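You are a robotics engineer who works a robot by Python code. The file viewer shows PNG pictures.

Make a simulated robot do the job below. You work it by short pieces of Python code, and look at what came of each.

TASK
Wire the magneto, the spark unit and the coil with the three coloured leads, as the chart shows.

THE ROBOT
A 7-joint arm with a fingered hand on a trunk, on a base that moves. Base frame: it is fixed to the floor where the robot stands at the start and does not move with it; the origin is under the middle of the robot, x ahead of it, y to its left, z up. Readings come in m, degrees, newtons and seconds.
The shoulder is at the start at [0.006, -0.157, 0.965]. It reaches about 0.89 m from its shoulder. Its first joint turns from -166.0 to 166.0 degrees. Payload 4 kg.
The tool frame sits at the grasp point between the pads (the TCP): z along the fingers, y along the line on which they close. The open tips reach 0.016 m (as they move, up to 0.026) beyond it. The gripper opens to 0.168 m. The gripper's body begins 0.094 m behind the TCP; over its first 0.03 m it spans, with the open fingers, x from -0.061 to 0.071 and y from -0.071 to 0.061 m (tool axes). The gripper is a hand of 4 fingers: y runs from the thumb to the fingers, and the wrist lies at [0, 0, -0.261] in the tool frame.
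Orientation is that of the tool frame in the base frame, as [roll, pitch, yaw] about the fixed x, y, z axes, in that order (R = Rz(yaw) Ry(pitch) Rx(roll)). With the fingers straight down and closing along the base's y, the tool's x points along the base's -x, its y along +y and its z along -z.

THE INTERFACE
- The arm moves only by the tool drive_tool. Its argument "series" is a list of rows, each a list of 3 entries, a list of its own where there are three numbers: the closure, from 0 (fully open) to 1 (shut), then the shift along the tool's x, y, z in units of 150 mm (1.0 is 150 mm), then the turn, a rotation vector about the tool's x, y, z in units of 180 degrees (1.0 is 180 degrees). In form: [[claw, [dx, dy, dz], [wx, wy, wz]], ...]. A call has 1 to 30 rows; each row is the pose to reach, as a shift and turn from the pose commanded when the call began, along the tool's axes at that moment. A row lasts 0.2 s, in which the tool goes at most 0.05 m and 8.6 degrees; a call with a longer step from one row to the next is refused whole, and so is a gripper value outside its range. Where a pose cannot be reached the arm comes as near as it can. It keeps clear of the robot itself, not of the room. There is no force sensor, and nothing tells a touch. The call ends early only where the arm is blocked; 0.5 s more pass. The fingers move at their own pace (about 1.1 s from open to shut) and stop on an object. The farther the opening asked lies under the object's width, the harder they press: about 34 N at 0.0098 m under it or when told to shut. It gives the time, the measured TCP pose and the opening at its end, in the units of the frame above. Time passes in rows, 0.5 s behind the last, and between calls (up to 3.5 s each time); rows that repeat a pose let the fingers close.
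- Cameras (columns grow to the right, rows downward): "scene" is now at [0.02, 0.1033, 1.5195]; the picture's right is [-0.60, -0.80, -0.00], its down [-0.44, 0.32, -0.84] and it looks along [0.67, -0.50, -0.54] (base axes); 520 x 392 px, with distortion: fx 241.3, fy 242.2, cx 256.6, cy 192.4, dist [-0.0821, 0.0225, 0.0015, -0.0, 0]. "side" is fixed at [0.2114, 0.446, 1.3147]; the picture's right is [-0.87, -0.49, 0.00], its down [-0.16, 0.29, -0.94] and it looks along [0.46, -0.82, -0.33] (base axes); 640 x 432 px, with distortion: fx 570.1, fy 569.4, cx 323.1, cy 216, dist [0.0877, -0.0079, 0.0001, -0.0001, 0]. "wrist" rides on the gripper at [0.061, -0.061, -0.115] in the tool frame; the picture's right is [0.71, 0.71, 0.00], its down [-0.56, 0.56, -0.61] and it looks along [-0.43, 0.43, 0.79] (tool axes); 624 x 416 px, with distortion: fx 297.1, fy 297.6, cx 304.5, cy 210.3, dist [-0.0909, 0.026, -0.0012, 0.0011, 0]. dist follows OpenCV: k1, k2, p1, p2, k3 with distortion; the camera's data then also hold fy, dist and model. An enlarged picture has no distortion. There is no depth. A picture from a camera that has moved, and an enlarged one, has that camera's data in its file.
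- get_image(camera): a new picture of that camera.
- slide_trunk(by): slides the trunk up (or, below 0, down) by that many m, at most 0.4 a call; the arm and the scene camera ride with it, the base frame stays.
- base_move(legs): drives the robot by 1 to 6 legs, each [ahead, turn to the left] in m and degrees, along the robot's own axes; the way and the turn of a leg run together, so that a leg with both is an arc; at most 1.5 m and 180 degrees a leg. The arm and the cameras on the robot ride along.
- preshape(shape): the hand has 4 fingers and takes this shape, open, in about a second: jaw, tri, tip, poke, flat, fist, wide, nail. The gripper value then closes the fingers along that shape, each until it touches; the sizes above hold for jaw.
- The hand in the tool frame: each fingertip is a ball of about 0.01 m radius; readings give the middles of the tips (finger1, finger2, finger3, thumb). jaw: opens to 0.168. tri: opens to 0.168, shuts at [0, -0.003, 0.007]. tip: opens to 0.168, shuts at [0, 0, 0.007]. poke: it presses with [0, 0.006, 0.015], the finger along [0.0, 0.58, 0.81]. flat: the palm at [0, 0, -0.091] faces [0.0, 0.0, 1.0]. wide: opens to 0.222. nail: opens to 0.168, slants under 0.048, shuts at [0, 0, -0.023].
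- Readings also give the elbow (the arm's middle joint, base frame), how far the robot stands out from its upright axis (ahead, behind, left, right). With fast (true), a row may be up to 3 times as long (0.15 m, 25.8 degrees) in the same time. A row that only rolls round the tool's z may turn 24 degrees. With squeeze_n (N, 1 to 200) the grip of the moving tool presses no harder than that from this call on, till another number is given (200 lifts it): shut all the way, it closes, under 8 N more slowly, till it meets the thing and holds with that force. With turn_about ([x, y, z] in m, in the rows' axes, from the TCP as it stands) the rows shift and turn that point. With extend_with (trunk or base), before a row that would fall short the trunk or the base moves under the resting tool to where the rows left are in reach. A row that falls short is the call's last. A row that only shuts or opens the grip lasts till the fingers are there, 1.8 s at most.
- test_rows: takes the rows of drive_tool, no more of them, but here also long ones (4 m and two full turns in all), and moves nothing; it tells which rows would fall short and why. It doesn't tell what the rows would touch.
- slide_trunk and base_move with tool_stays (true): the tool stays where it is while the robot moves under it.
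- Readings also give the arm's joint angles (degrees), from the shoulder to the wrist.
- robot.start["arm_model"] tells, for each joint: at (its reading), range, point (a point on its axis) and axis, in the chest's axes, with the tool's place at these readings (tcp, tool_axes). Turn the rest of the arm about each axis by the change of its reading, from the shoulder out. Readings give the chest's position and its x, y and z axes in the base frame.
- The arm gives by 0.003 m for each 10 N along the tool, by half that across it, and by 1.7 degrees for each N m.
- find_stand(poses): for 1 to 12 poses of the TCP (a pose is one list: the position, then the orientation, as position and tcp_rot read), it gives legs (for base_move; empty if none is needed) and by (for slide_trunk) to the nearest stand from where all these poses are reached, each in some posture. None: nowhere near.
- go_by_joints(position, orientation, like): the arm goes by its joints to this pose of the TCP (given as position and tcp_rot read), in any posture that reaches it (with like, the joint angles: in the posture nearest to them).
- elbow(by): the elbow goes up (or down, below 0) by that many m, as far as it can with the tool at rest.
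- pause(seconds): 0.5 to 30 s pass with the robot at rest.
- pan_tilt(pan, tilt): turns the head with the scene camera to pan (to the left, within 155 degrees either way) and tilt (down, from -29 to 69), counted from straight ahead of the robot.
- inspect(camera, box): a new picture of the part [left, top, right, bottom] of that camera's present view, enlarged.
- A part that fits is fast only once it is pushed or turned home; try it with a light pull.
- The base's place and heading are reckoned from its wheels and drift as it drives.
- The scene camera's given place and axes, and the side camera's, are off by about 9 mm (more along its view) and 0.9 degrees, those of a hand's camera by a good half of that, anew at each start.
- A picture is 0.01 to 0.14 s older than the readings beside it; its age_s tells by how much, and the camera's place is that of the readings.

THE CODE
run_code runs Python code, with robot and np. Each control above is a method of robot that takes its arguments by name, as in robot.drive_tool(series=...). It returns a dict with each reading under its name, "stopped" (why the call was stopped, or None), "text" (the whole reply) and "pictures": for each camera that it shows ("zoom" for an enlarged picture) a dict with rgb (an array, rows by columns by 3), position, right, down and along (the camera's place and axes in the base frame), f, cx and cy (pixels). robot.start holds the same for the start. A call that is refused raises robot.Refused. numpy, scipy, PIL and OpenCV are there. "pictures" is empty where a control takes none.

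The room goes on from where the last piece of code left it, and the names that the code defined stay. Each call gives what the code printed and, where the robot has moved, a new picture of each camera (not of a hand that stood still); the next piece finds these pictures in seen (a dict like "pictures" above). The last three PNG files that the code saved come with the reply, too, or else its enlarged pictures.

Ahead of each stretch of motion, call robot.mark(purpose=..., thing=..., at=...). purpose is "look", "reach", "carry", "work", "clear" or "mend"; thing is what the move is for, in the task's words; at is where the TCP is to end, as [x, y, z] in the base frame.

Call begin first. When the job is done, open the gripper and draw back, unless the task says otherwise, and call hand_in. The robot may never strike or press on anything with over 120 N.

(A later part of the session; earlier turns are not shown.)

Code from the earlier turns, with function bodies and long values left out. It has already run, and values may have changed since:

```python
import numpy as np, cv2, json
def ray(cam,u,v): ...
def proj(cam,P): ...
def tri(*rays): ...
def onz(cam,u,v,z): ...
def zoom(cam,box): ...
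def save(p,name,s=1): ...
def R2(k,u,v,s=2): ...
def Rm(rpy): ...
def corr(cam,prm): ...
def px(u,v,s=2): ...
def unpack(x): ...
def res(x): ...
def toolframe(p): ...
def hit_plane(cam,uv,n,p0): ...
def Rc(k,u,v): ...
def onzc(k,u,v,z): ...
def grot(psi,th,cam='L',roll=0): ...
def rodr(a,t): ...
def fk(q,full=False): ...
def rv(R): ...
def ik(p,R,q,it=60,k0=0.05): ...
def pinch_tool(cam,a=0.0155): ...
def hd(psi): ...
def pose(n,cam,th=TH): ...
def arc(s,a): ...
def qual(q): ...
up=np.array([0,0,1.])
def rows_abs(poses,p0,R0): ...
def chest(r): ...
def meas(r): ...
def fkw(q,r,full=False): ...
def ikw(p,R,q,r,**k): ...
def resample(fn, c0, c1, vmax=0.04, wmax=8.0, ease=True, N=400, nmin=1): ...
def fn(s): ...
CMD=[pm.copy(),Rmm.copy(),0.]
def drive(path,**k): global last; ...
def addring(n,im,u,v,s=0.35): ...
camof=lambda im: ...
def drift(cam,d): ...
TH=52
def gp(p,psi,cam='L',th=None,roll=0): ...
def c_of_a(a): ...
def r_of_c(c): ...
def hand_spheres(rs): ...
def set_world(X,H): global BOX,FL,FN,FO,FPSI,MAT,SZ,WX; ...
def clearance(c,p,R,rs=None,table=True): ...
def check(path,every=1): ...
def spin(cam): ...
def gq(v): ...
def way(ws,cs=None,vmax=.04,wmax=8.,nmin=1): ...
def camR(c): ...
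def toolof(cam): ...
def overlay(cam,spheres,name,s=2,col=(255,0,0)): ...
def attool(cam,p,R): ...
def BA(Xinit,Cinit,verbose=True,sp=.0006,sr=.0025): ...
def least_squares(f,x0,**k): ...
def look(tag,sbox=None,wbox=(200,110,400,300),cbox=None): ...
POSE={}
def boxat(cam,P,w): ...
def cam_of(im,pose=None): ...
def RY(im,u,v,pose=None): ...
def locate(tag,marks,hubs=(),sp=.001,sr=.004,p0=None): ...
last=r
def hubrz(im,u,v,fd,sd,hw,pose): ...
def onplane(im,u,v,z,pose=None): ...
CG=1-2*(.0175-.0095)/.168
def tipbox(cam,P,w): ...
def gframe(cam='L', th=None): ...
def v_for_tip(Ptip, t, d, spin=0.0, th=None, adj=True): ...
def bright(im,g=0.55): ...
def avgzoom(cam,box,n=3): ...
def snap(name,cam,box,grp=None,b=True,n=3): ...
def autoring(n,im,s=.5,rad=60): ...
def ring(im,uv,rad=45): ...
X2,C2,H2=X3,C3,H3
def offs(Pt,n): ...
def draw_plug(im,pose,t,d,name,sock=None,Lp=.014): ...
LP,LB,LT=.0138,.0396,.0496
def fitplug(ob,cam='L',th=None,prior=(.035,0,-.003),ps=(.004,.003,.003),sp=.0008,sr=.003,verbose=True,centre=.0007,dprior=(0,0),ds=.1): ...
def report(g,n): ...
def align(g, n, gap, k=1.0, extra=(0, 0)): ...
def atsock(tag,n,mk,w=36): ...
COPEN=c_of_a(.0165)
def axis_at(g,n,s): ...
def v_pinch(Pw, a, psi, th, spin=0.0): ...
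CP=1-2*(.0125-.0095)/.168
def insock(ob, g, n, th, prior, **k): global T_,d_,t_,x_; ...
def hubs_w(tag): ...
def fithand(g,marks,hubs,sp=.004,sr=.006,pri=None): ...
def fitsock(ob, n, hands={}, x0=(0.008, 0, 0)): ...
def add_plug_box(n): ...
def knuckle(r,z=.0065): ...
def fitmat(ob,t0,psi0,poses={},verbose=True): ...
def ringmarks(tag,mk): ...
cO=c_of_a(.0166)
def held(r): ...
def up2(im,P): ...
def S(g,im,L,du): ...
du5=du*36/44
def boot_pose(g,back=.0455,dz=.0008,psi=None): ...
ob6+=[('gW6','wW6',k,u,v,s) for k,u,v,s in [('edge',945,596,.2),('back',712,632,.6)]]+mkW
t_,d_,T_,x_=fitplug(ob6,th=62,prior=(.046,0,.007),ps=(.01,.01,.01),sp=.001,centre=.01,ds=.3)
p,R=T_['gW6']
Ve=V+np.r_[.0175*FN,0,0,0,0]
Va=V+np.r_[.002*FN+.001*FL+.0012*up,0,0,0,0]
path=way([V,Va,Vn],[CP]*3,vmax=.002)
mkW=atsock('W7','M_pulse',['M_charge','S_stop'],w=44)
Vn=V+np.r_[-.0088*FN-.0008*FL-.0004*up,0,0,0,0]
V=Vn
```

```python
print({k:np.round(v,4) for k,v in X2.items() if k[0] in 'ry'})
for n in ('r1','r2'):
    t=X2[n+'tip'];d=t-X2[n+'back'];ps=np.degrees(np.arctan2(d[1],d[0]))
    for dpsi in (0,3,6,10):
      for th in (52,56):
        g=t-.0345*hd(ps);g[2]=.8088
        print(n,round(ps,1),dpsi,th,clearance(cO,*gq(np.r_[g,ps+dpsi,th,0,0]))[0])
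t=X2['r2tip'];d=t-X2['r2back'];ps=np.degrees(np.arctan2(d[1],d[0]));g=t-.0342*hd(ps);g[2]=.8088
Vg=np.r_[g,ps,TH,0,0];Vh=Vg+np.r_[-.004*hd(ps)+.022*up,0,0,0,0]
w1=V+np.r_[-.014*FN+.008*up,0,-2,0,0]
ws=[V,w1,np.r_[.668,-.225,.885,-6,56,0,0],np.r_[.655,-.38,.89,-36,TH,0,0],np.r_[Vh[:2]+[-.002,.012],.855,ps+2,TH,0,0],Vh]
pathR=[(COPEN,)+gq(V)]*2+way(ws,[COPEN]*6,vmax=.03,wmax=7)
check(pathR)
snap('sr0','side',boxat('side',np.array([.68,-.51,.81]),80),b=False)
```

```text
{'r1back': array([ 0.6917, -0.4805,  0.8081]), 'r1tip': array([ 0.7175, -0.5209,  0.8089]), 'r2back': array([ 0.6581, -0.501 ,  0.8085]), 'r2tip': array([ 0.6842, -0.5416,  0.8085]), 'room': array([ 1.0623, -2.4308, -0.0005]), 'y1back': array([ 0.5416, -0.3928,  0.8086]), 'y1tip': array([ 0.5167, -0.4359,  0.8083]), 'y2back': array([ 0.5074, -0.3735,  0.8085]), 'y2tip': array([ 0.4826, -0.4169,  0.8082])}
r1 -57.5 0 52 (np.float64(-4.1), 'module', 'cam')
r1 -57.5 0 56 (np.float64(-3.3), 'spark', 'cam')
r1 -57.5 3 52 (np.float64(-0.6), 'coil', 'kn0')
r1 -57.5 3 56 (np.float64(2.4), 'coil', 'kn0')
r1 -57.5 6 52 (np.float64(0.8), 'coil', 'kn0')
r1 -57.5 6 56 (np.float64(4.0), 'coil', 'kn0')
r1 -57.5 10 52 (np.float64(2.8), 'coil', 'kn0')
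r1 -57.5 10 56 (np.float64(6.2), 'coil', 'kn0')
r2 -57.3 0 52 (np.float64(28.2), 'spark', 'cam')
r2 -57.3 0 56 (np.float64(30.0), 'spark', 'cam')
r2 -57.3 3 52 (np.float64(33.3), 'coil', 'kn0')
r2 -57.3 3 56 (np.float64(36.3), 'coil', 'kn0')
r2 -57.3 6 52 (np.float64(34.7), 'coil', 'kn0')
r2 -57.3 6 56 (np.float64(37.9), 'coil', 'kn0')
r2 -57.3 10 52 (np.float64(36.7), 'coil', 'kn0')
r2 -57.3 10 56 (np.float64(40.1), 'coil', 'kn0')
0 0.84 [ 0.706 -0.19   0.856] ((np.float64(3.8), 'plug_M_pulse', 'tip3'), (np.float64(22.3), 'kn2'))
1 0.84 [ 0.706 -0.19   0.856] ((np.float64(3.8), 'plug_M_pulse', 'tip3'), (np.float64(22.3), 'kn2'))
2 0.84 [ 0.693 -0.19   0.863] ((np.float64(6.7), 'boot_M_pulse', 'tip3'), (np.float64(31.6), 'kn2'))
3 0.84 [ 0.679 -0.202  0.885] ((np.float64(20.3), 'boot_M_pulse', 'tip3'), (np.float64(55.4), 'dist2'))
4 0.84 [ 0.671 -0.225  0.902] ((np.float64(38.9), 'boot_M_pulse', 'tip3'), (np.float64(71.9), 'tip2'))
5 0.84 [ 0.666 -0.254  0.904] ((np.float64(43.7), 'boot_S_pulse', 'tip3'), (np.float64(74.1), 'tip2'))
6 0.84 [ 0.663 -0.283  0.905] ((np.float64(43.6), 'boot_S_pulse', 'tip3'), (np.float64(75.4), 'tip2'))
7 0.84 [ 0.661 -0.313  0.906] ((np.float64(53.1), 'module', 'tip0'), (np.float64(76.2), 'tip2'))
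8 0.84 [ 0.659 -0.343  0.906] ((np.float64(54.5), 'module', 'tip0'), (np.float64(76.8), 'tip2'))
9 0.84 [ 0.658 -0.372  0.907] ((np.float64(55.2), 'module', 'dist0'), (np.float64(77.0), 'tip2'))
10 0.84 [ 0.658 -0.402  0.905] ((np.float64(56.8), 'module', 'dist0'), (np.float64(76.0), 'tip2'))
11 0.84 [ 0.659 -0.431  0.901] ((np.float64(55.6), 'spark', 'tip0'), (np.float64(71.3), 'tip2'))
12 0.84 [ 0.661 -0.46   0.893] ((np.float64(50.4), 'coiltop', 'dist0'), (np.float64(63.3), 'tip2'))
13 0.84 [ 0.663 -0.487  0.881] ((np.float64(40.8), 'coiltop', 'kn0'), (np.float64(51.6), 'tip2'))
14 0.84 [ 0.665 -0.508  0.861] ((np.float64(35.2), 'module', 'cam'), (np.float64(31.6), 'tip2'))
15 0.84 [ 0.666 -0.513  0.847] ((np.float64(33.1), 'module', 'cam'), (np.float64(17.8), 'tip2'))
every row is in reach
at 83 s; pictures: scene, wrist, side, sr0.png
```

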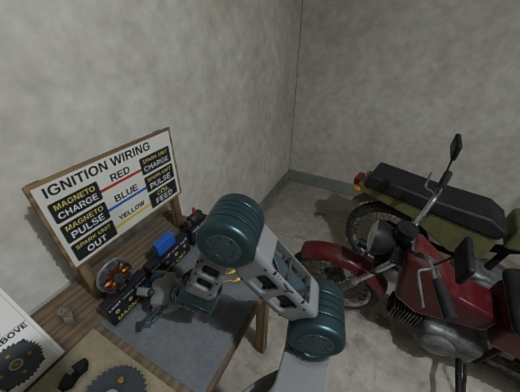

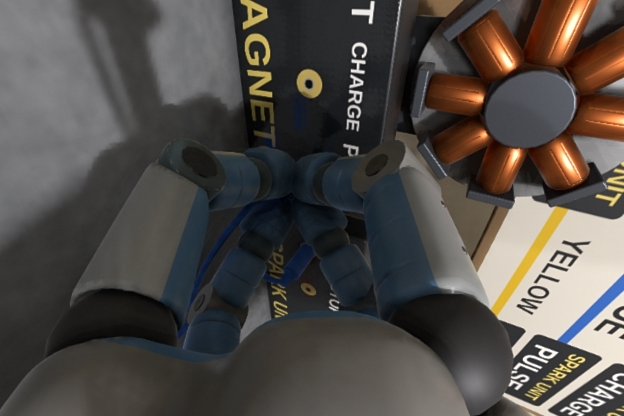

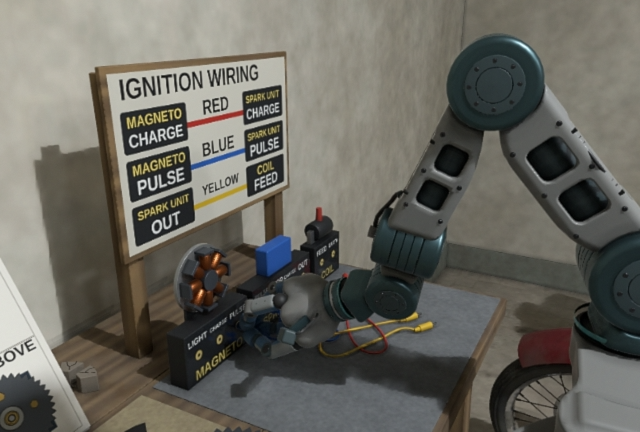

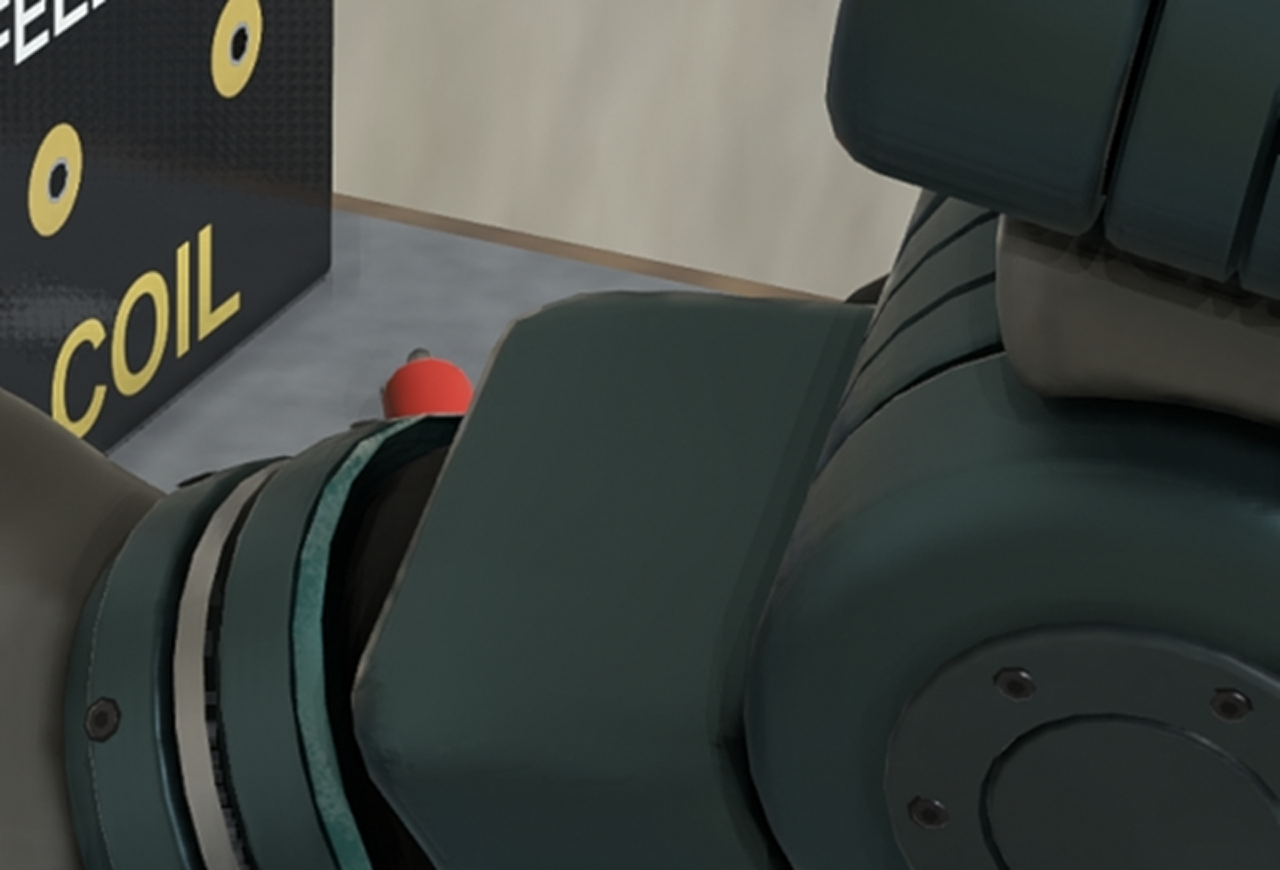

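```python
robot.mark(purpose='clear',thing='blue plug in magneto PULSE',at=list(map(float,pathR[4][1])))
robot.mark(purpose='reach',thing='first plug of the red lead',at=list(map(float,gq(Vg)[0])))
drive(pathR,squeeze_n=3);V=Vh
mk=ringmarks('a',['C_feed','C_earth'])
snap('wa','wrist',[150,100,350,234],'ga')
snap('sa','side',boxat('side',np.array([.70,-.22,.84]),130),b=False)
```

```text
t 87.5 pos [ 0.6636 -0.513   0.848 ] err mm [-2.1 -0.1  0.7] deg [0.2  0.07 0.14] w 0.0272 q [62.9, -79.5, 40.4, 107.9, 36.3, -6.8, 84.9] chest z 1.0433
tips [[0.0226, 0.0004, 0.0075], [0.0, 0.0233, 0.0066], [-0.0236, 0.0, 0.0072], [-0.0004, -0.023, 0.0074]]
Traceback (most recent call last):
  File "code98", line 4, in <module>
    mk=ringmarks('a',['C_feed','C_earth'])
  File "code69", line 22, in ringmarks
    Z[nm]=zoom('wrist',[u-52,v-35,u+52,v+35]);GRP[nm]='g'+tag;uv=autoring(m,nm,rad=130)
                                                                 ~~~~~~~~^^^^^^^^^^^^^^
  File "code47", line 4, in autoring
    uv=proj(cam_of(im),X2[n])[0];o=ring(Z[im],uv,rad)
                                   ~~~~^^^^^^^^^^^^^^
  File "code47", line 14, in ring
    m=ndi.binary_fill_holes(s4>0.45*np.percentile(s4[near],90));lab,n=ndi.label(m);k=lab[int(c[1]),int(c[0])]
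                                    ~~~~~~~~~~~~~^^^^^^^^^^^^^
IndexError: index -1 is out of bounds for axis 0 with size 0
at 88 s; pictures: scene, wrist, side, 475_zoom.png
```

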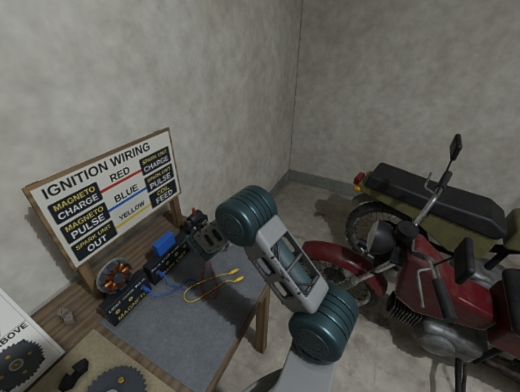

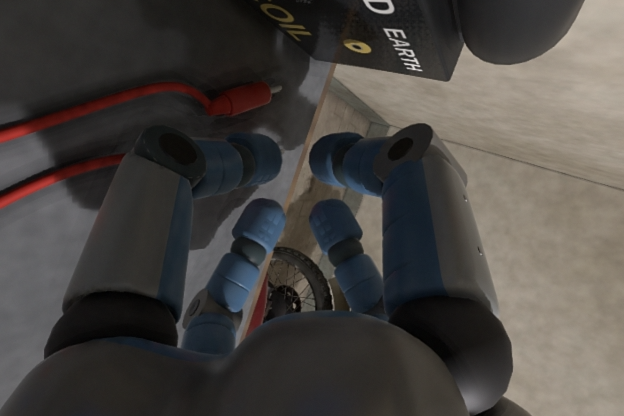

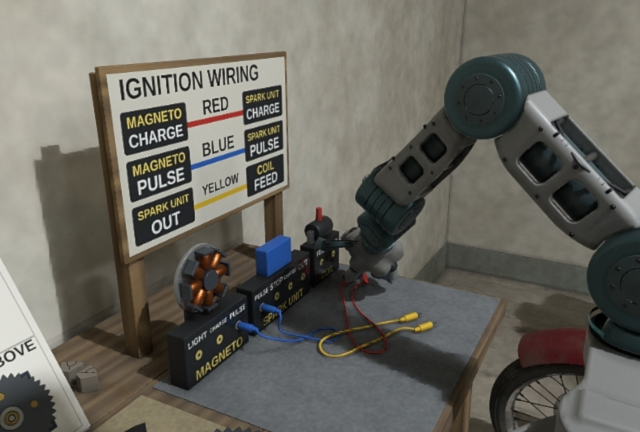

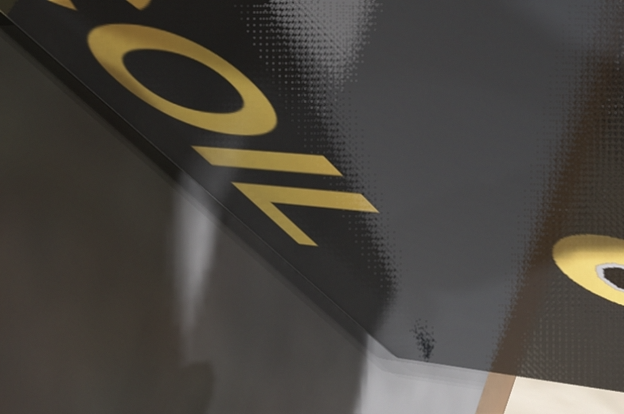

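```python
_ar=autoring
def autoring(n,im,s=.5,rad=60):
    try: return _ar(n,im,s,rad)
    except Exception as e: print('not in view',n)
mk=ringmarks('a',['C_earth'])
snap('wa','wrist',[150,60,350,194],'ga')
snap('sa','side',boxat('side',np.array([.672,-.505,.82]),60))
snap('sa2','side',boxat('side',np.array([.66,-.28,.82]),220),b=False)
for n in ('r1tip','r1back','r2tip','r2back'): print(n,up2('sa',X2[n]),up2('wa',X2[n]))
```

```text
none C_earth wam0
r1tip [[292.6842 382.8075]] [[817.744  216.8543]]
r1back [[338.5075 603.9211]] [[399.7856 354.4477]]
r2tip [[690.189  377.3917]] [[832.5691 591.1507]]
r2back [[753.7153 592.0362]] [[481.6664 782.166 ]]
at 88 s; pictures: wa.png, sa.png, sa2.png
```

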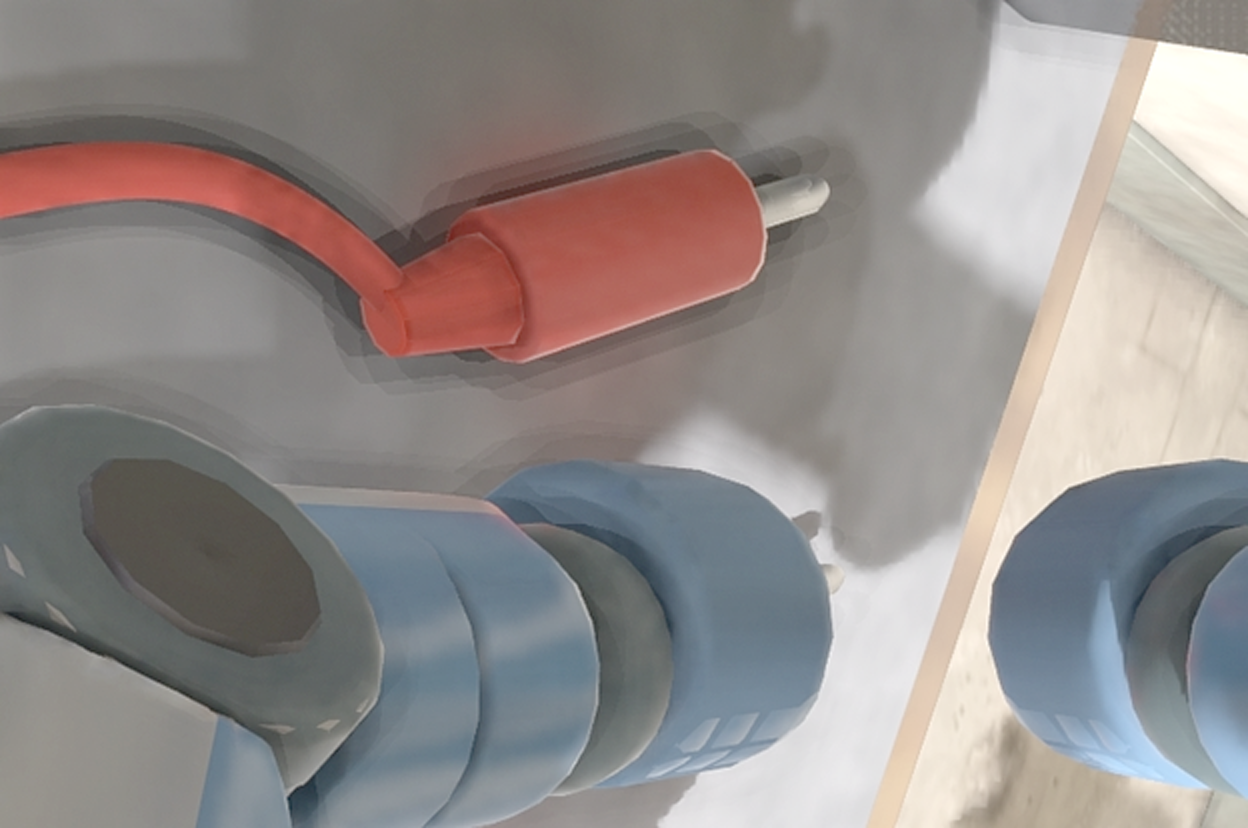

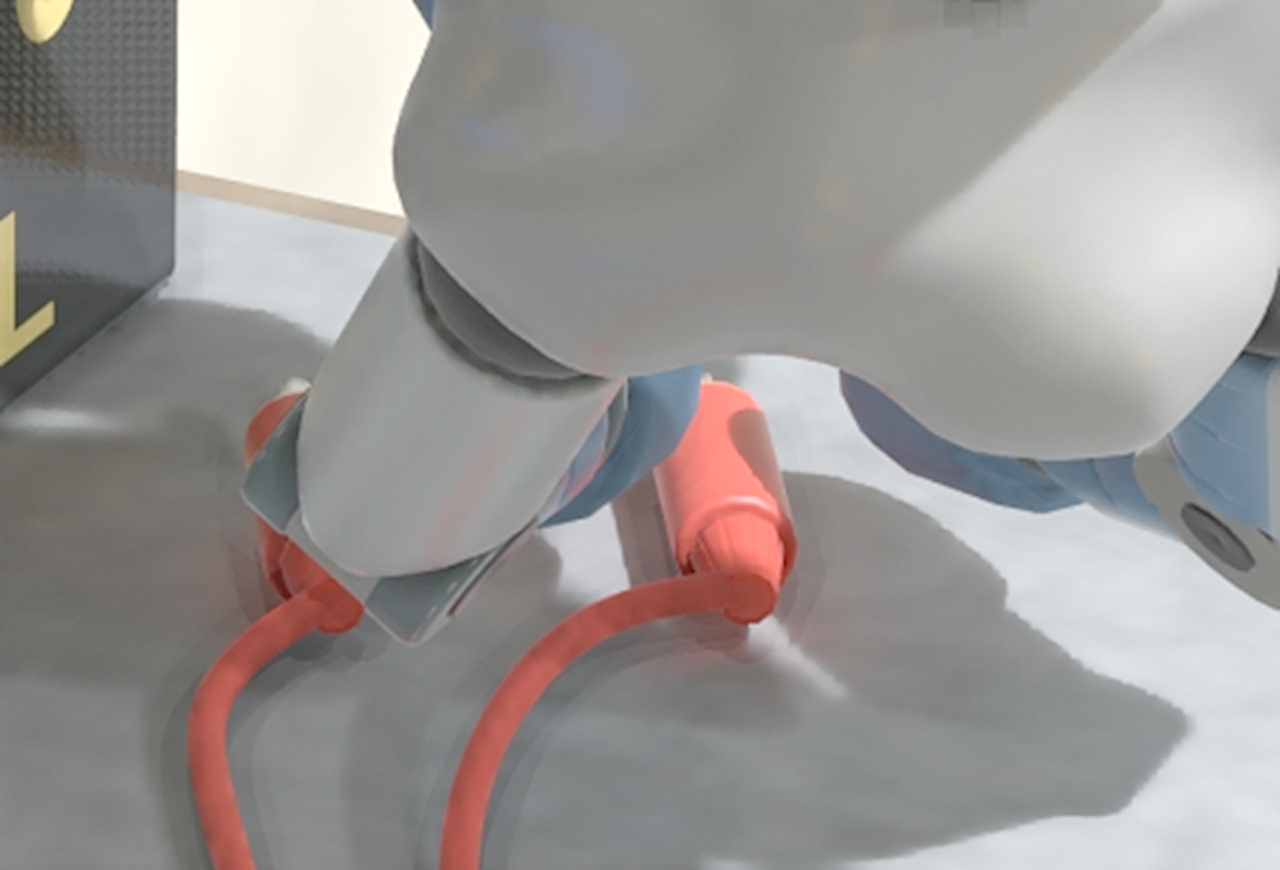

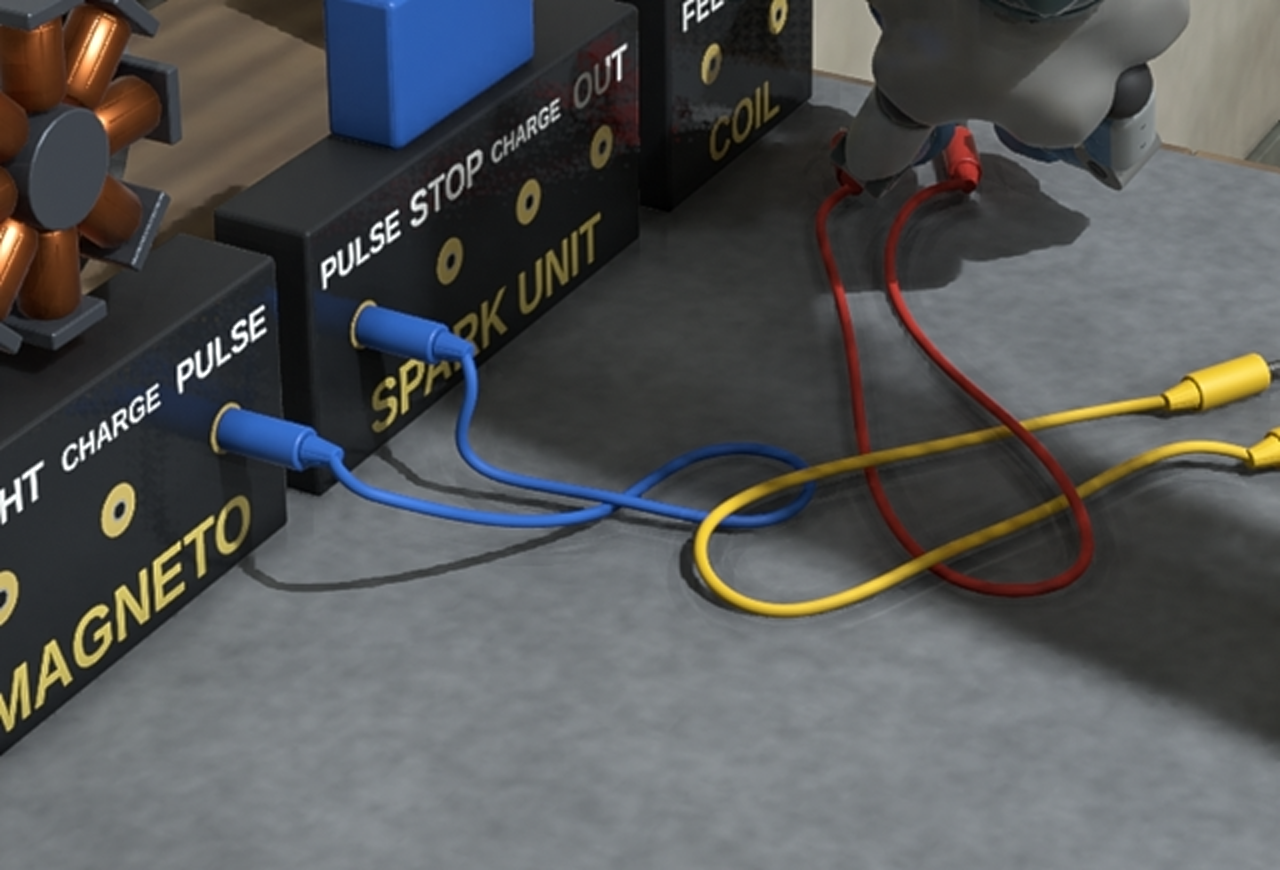

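```python
ob1=[('wa','tip',826,189,.4),('wa','back',385,322,.4),('wa','edge',470,211,.15),('wa','edge',705,150,.15),('wa','edge',525,361,.15),('wa','edge',752,283,.15),('wa','pin',760,187,.2),('wa','pin',767,227,.2)]
t1,p1=fitmat(ob1,X2['r1tip'],-57)
print('side r1 back',onplane('sa',335,603,H2[2]),'tip',onplane('sa',293,388,H2[2]), 'wrist back',t1-LT*hd(p1))
ob2=[('sa','back',748,598,.5),('sa','edge',653,470,.3),('sa','edge',676,560,.3),('sa','edge',762,415,.3),('sa','edge',795,535,.3),('wa','tip',841,574,.5)]
t2,p2_=fitmat(ob2,X2['r2tip'],-57);print(onplane('wa',841,574,H2[2]),onplane('sa',748,598,H2[2]))
cab=np.array([onplane('sa',u,v,z) for u,v,z in [(690,592,.807),(620,608,.806),(560,648,.805),(505,710,.805),(470,790,.805),(460,865,.805)]])
cab1=np.array([onplane('sa',u,v,z) for u,v,z in [(335,603,.8085),(280,632,.806),(225,680,.805),(207,750,.805),(220,820,.805),(235,868,.805)]])
for c in (cab,cab1): print(np.round(np.c_[(c-t2)@hd(p2_),(c-t2)@hd(p2_+90)]*1e3,1).tolist())
def cabclear(c,v,P,rc=.002):
    p,R=gq(v);S_=hand_spheres([r_of_c(c)]*4);C=np.array([s[0] for s in S_])@R.T+p;rad=np.array([min(s[1],.0115) if 'kn' in s[2] else min(s[1],.0095) if 'dist' in s[2] else s[1] for s in S_])
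    Q=np.vstack([np.linspace(a,b,6) for a,b in zip(P[:-1],P[1:])]);d=np.linalg.norm(C[:,None]-Q[None],axis=2)-rad[:,None]-rc;i=np.unravel_index(d.argmin(),d.shape);return round(d.min()*1e3,1),S_[i[0]][2]
for th in (52,50,48,46):
    v=np.r_[(t2-.0345*hd(p2_))[:2],.8088,p2_,th,0,0];print(th,cabclear(cO,v,cab),cabclear(CG,v,cab),cabclear(cO,v,cab1))
```

```text
tip [ 0.72   -0.5207  0.8089] +- [0.3 0.5 0.6] psi,pitch [-57.9   1.2] +- [0.4 0.9] res [-0.   0.3 -0.2 -0.1 -0.2 -0.9 -0.3 -0.9 -0.4 -0.5 -0.3  0.5]
side r1 back [ 0.6917 -0.4798  0.8085] tip [ 0.7173 -0.5206  0.8085] wrist back [ 0.6937 -0.4786  0.8089]
tip [ 0.6855 -0.5432  0.8083] +- [0.4 0.8 0.7] psi,pitch [-57.2   0.4] +- [0.7 1. ] res [ 0.3 -0.7 -1.3 -0.5  0.2 -0.9  1.3 -0.9 -0.9  0.2]
[ 0.6862 -0.5421  0.8085] [ 0.658  -0.4996  0.8085]
[[-46.9, 5.3], [-47.8, 12.1], [-53.9, 18.5], [-66.6, 25.1], [-82.8, 30.2], [-97.7, 32.7]]
[[-50.0, 39.5], [-50.7, 44.7], [-58.5, 50.7], [-73.0, 53.6], [-87.3, 53.7], [-96.9, 53.2]]
52 (np.float64(-2.7), 'dist3') (np.float64(-1.5), 'dist3') (np.float64(5.0), 'dist3')
50 (np.float64(-2.4), 'dist3') (np.float64(-1.2), 'dist3') (np.float64(5.2), 'dist3')
48 (np.float64(-2.0), 'dist3') (np.float64(-0.8), 'dist3') (np.float64(5.4), 'dist3')
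46 (np.float64(-1.7), 'dist3') (np.float64(-0.4), 'dist3') (np.float64(5.6), 'dist3')
at 88 s; pictures: none, as the robot has not moved
```

```python
t2=np.array([.6861,-.5415,.8085]);ps=-57.3
g=t2-.0338*hd(ps);g[2]=.8084;Vg=np.r_[g,ps,TH,0,0]
path=way([V,Vg+np.r_[.009*up,0,0,0,0],Vg],[cO]*3,vmax=.006)
path[-1:]=[(cO,)+gq(Vg+np.r_[.0015*up,0,0,0,0]),(cO,)+gq(Vg)]
drive(path+[(CG,)+gq(Vg)]*7,squeeze_n=3);V=Vg
POSE['gb']=(CMD[0].copy(),CMD[1].copy(),last)
snap('wb','wrist',[215,140,335,220],'gb')
snap('sb','side',boxat('side',np.array([.672,-.505,.82]),60))
```

```text
t 90.3 pos [ 0.6682 -0.5154  0.8272] err mm [-1.8  1.   2.3] deg [ 0.21 -0.03  0.26] w 0.0187 q [61.9, -78.2, 44.3, 106.4, 36.3, -9.0, 86.1] chest z 1.0433
tips [[0.014, -0.0003, 0.0051], [0.0, 0.0134, 0.0047], [-0.0175, 0.0001, 0.0054], [0.0003, -0.0182, 0.0068]]
at 90 s; pictures: scene, wrist, side, wb.png, sb.png
```

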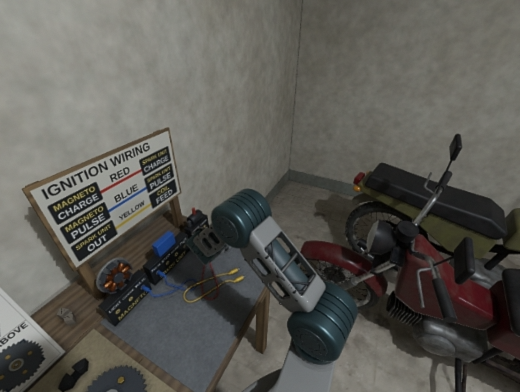

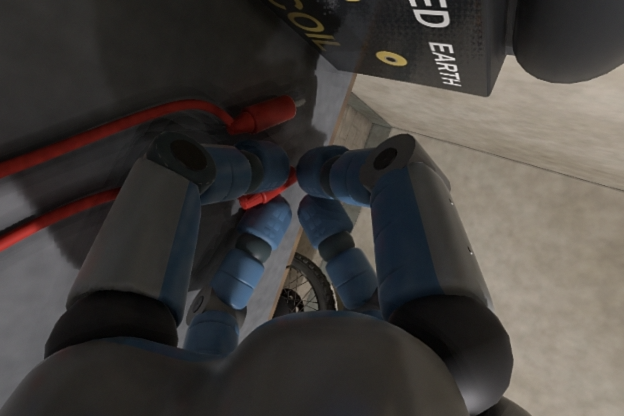

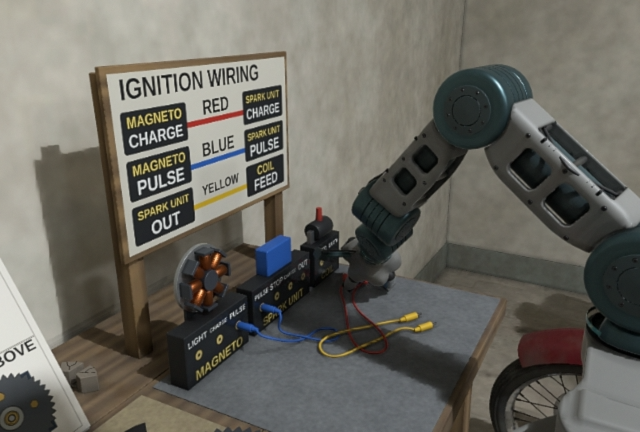

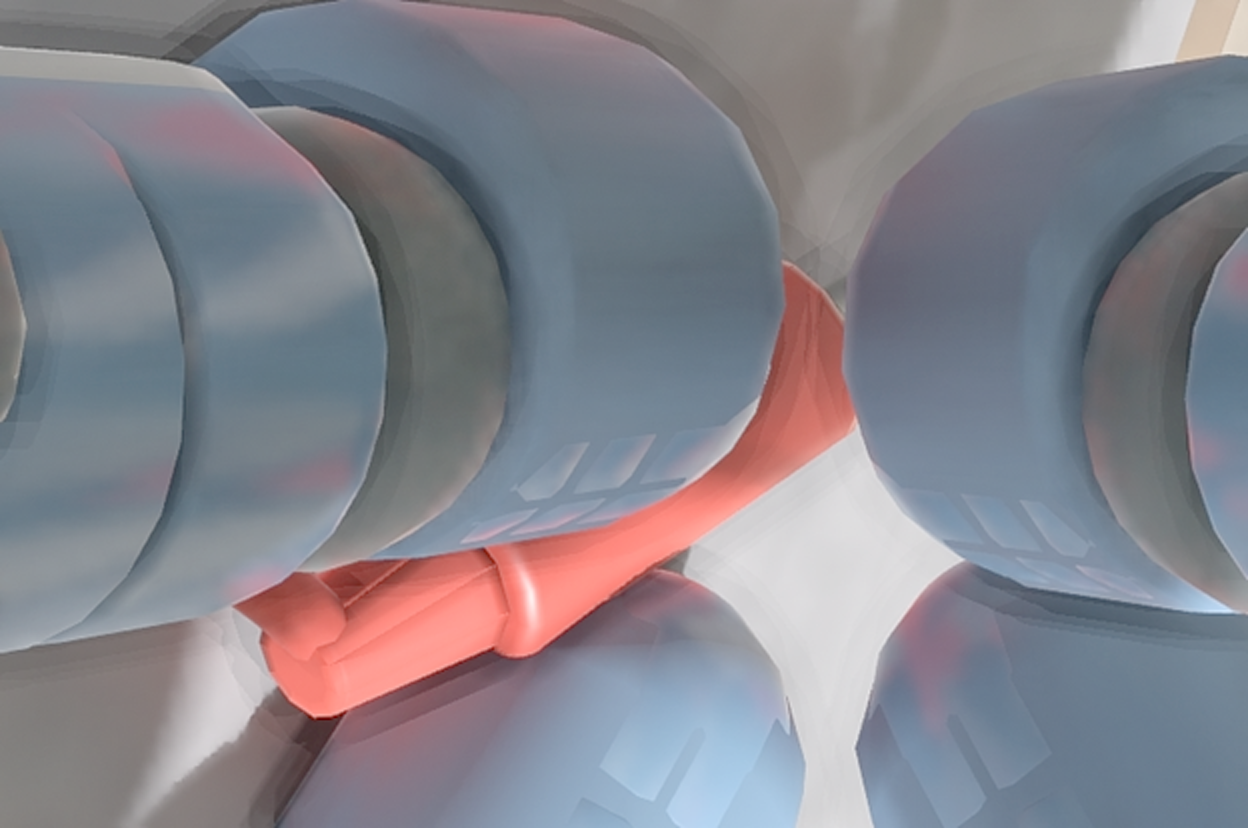

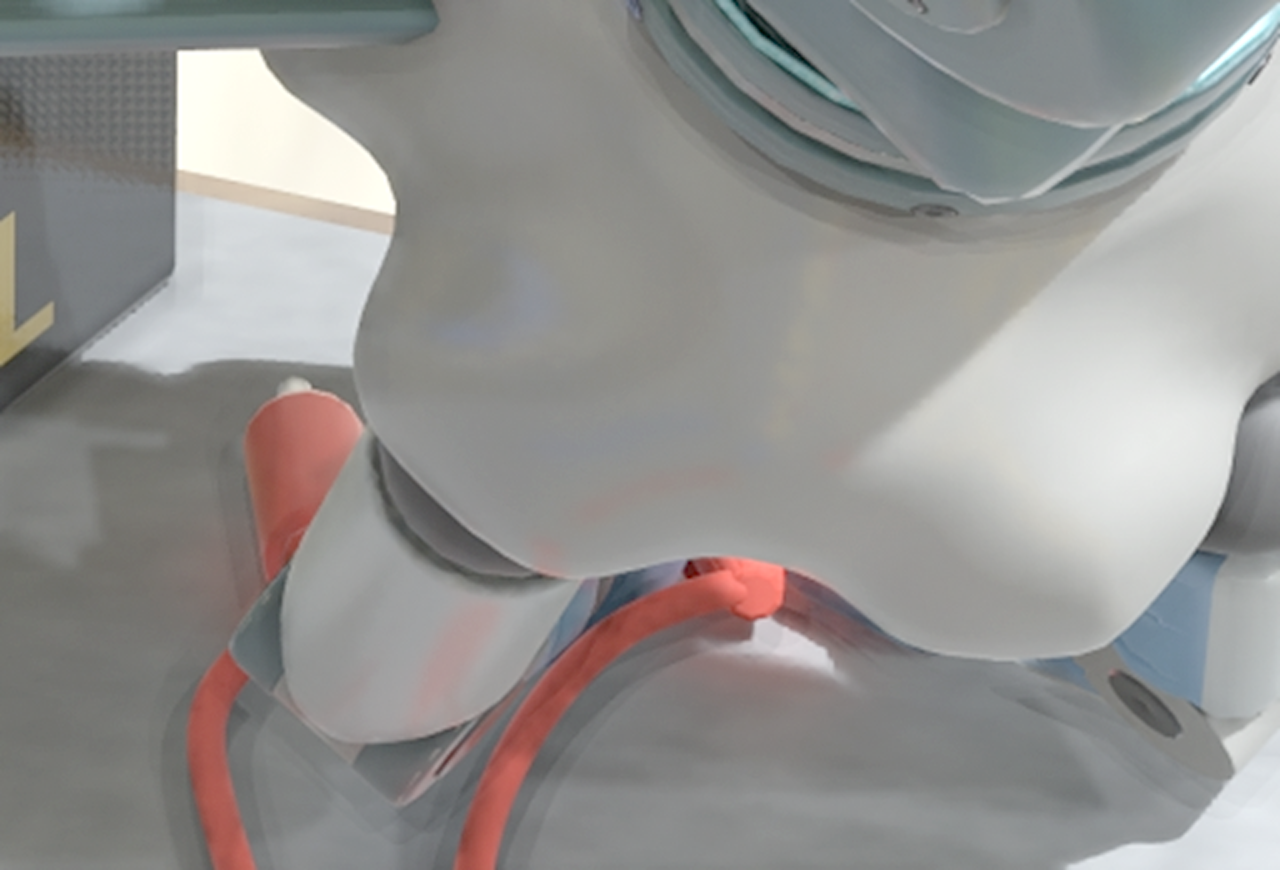

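```python
G=gframe('L');t_=pinch_tool('L')+G@np.array([.0350,.0008,-.0008]);d_=G@np.array([1.,.025,.008]);d_/=np.linalg.norm(d_)
Vs=v_for_tip(X2['M_charge']-.0055*FN,t_,d_)+np.r_[0,.0003,0,0,0,0,0]
V2=V+np.r_[-.001*hd(V[3])+.012*up,0,0,0,0]
ws=[V2,np.r_[.655,-.485,.852,-48,TH,0,0],np.r_[.645,-.37,.875,-25,TH,0,0],np.r_[.645,-.22,.872,-6,TH,0,0],np.r_[.664,-.150,.857,0,TH,0,0],Vs+np.r_[-.010*FN+.001*up,0,0,0,0],Vs]
p2=way(ws,[CG]*len(ws),vmax=.022,wmax=5);check(p2,3);print(len(p2))
ok='every row is in reach' in robot.test_rows(series=rows_abs(p2,CMD[0],CMD[1]))['text']
if ok:
    robot.mark(purpose='carry',thing='red lead to magneto CHARGE',at=list(map(float,gq(Vs)[0])))
    r=drive(way([V,V2],[CG]*2,vmax=.004,nmin=3));V=V2
    if held(r):
        drive(p2);V=Vs
        mkW=atsock('c','M_charge',['M_light','S_stop'])
```

```text
0 0.9 [ 0.666 -0.51   0.846] ((np.float64(36.8), 'module', 'cam'), (np.float64(19.3), 'tip2'))
3 0.9 [ 0.654 -0.46   0.879] ((np.float64(60.8), 'coil', 'dist0'), (np.float64(52.3), 'tip2'))
6 0.9 [ 0.649 -0.397  0.89 ] ((np.float64(66.3), 'spark', 'tip0'), (np.float64(64.0), 'tip2'))
9 0.9 [ 0.649 -0.333  0.891] ((np.float64(66.4), 'spark', 'tip0'), (np.float64(65.1), 'tip2'))
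12 0.9 [ 0.649 -0.269  0.89 ] ((np.float64(49.2), 'boot_S_pulse', 'tip0'), (np.float64(63.9), 'tip2'))
15 0.9 [ 0.65  -0.205  0.887] ((np.float64(46.3), 'boot_M_pulse', 'tip0'), (np.float64(60.9), 'tip2'))
18 0.9 [ 0.671 -0.148  0.872] ((np.float64(31.3), 'boot_M_pulse', 'tip1'), (np.float64(45.9), 'tip2'))
20 0.9 [ 0.701 -0.141  0.865] ((np.float64(13.4), 'mag', 'tip0'), (np.float64(38.8), 'tip2'))
every row is in reach
21
t 91.6 pos [ 0.6685 -0.5165  0.8363] err mm [-1.  -0.9 -0.6] deg [ 0.29 -0.03  0.31] w 0.0187 q [61.9, -78.3, 42.4, 107.0, 36.2, -7.8, 85.4] chest z 1.0432
tips [[0.014, -0.0003, 0.0051], [0.0, 0.0134, 0.0047], [-0.0175, 0.0001, 0.0054], [0.0003, -0.0182, 0.0068]]
t 96.3 pos [ 0.6999 -0.1401  0.8655] err mm [-0.8  0.8  0.4] deg [ 0.31 -0.02 -0.04] w 0.0187 q [58.3, -107.6, 26.1, 127.5, 20.0, -21.4, 68.4] chest z 1.0435
tips [[0.014, -0.0003, 0.0051], [0.0, 0.0134, 0.0047], [-0.0175, 0.0001, 0.0054], [0.0003, -0.0182, 0.0068]]
M_light wcm0 [638.5 399. ] off [  7.3 -11.3] axes [60.7 84.3]
none S_stop wcm1
at 96 s; pictures: scene, wrist, side, sc.png, wc.png
```

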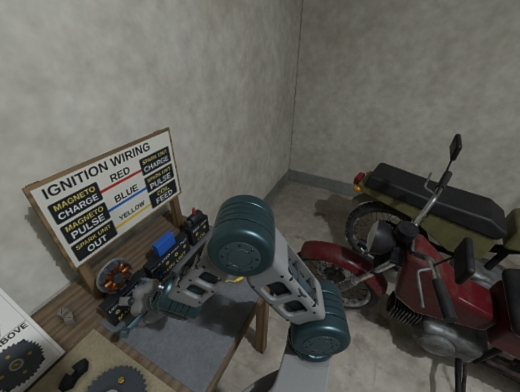

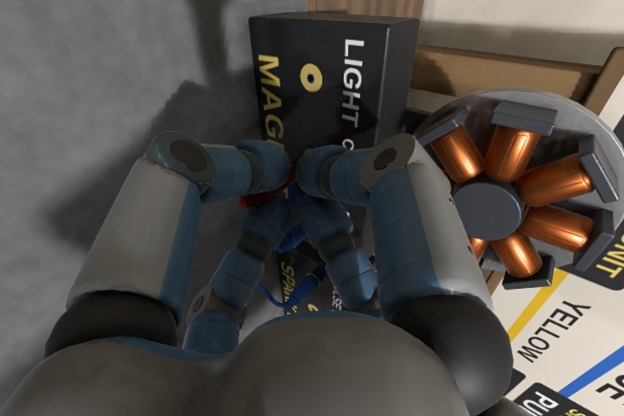

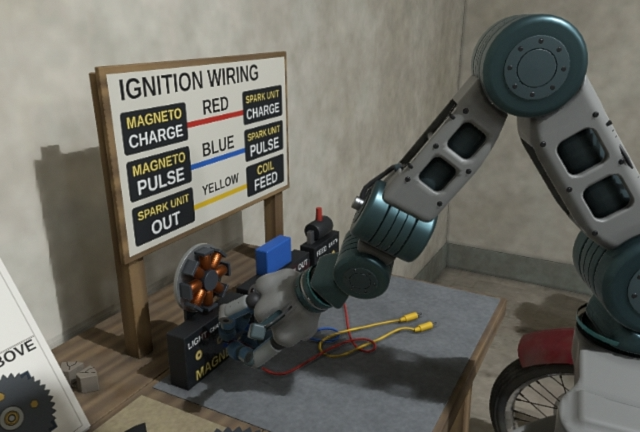

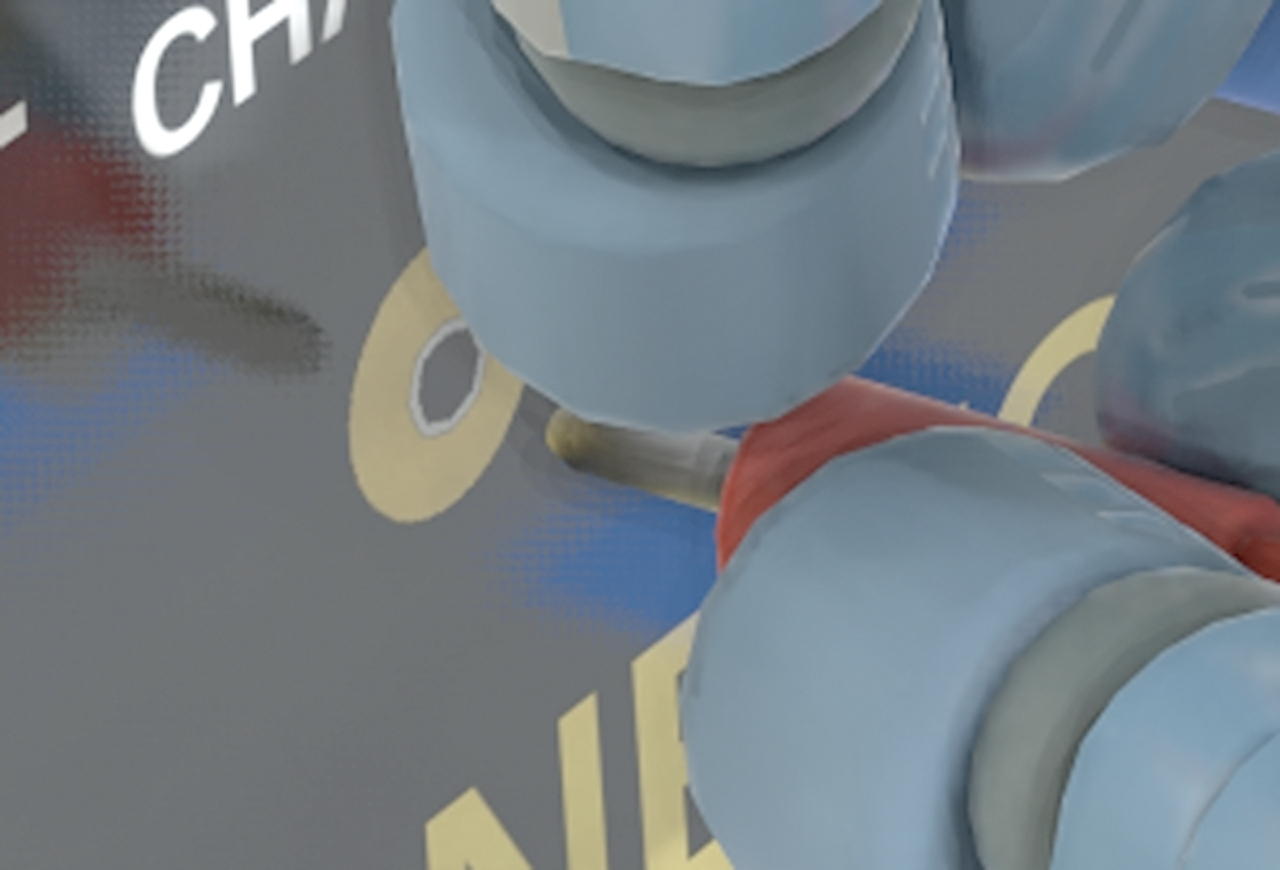

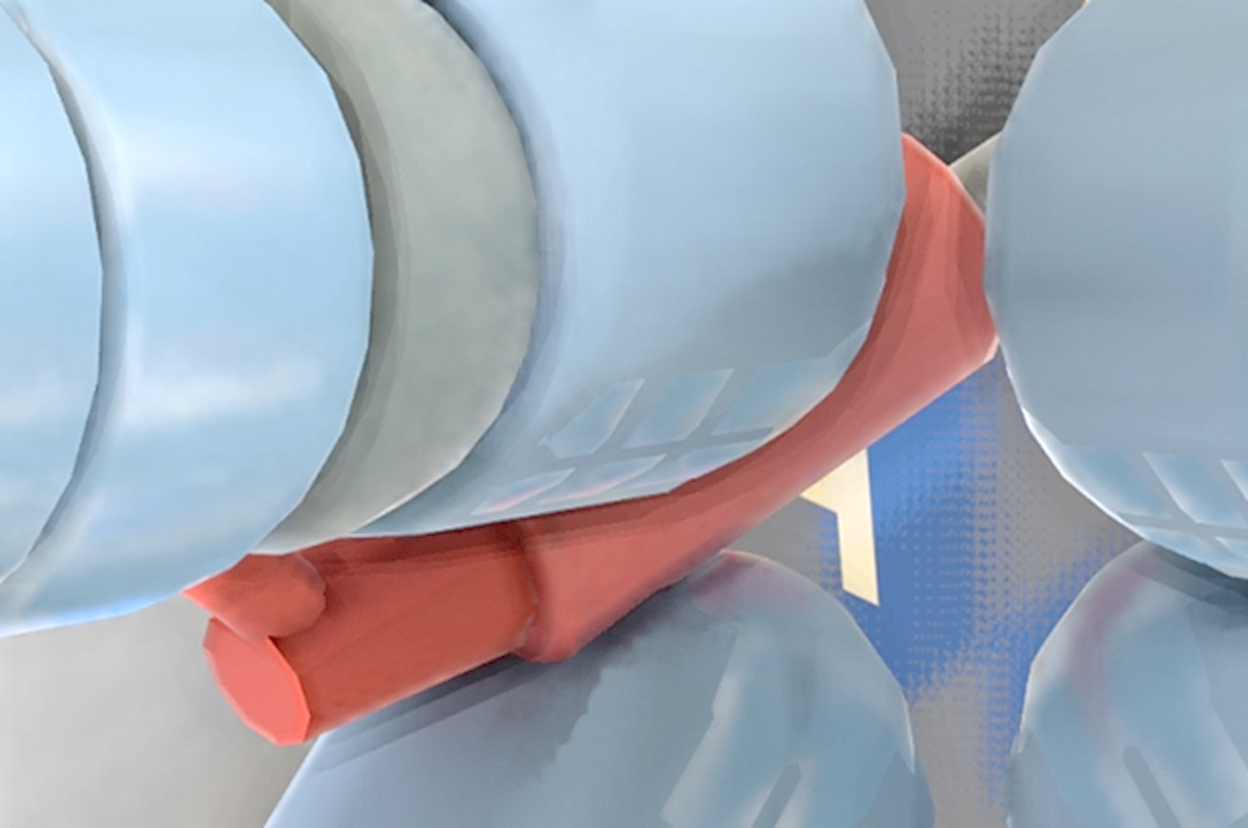

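```python
du=up2('sc',X2['M_charge'])[0]-np.array([447,379]);print(du)
def Wo(g,L,im=None): return [(g,im or 'w'+g[1:],k,u,v,s) for k,u,v,s in L]
obc=S('gc','sc',[('tip',555,434,.25),('pin',580,470,.15),('pin',715,512,.15),('pin',712,434,.2),('frim',718,520,.2),('frim',720,565,.2),('frim',745,432,.2),('edge',858,377,.2),('edge',1250,492,.2)],du)
obc+=Wo('gc',[('edge',990,358,.12),('edge',722,549,.12),('frim',905,133,.2),('frim',950,167,.2),('frim',984,222,.2),('pin',951,164,.15),('pin',1000,133,.15),('back',256,682,.5),('rrim',560,660,.3)])+mkW
t_,d_,T_,x_=fitplug(obc,prior=(.035,0,-.001),sp=.001)
report('gc','M_charge')
Vn=align('gc','M_charge',.0008,k=.8);print(V,Vn)
```

```text
[-8.6802 -6.2627]
tip fwd/left/up mm [35.41  1.47 -1.74] +- [0.64 0.54 0.59] yaw,pitch [ 1.7 -0.1] +- [0.7 0.7]
gc dev [-1.61 -0.65  0.5 ] [-0.02  0.03  0.01]
res [ 0.2 -1.6 -1.  -0.4 -0.7 -0.  -0.5  0.3  0.3 -0.  -0.9 -0.1  0.3  0.6 -0.1 -0.3 -0.5 -0.7  0.2 -0.1 -0.3  0.2]
tip from M_charge fwd/left/up [-6.71  0.34 -0.46] dir left/up deg [ 0.3 -0.6]
[ 0.6966 -0.1409  0.8486 -0.2866 51.5416  0.      0.    ] [ 0.7025 -0.141   0.8488 -0.5131 52.0239  0.      0.    ]
at 96 s; pictures: none, as the robot has not moved
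```

```python
Vn[2]+=.0002
path=way([V,Vn],[CG]*2,vmax=.0025,nmin=2)
robot.mark(purpose='work',thing='red lead into magneto CHARGE',at=list(map(float,gq(Vn+np.r_[.006*FN,0,0,0,0])[0])))
drive(path);V=Vn
mkW=atsock('d','M_charge',['M_light'])
```

```text
t 97.5 pos [ 0.7056 -0.1408  0.8647] err mm [-0.9  0.2 -0.8] deg [ 0.14 -0.02  0.06] w 0.0187 q [57.8, -107.2, 27.0, 126.6, 20.6, -21.6, 68.8] chest z 1.0435
tips [[0.014, -0.0003, 0.0051], [0.0, 0.0134, 0.0047], [-0.0175, 0.0001, 0.0054], [0.0003, -0.0182, 0.0068]]
M_light wdm0 [646.3 395. ] off [ 10.  -13.4] axes [61.5 87.3]
at 97 s; pictures: scene, wrist, side, sd.png, wd.png
```

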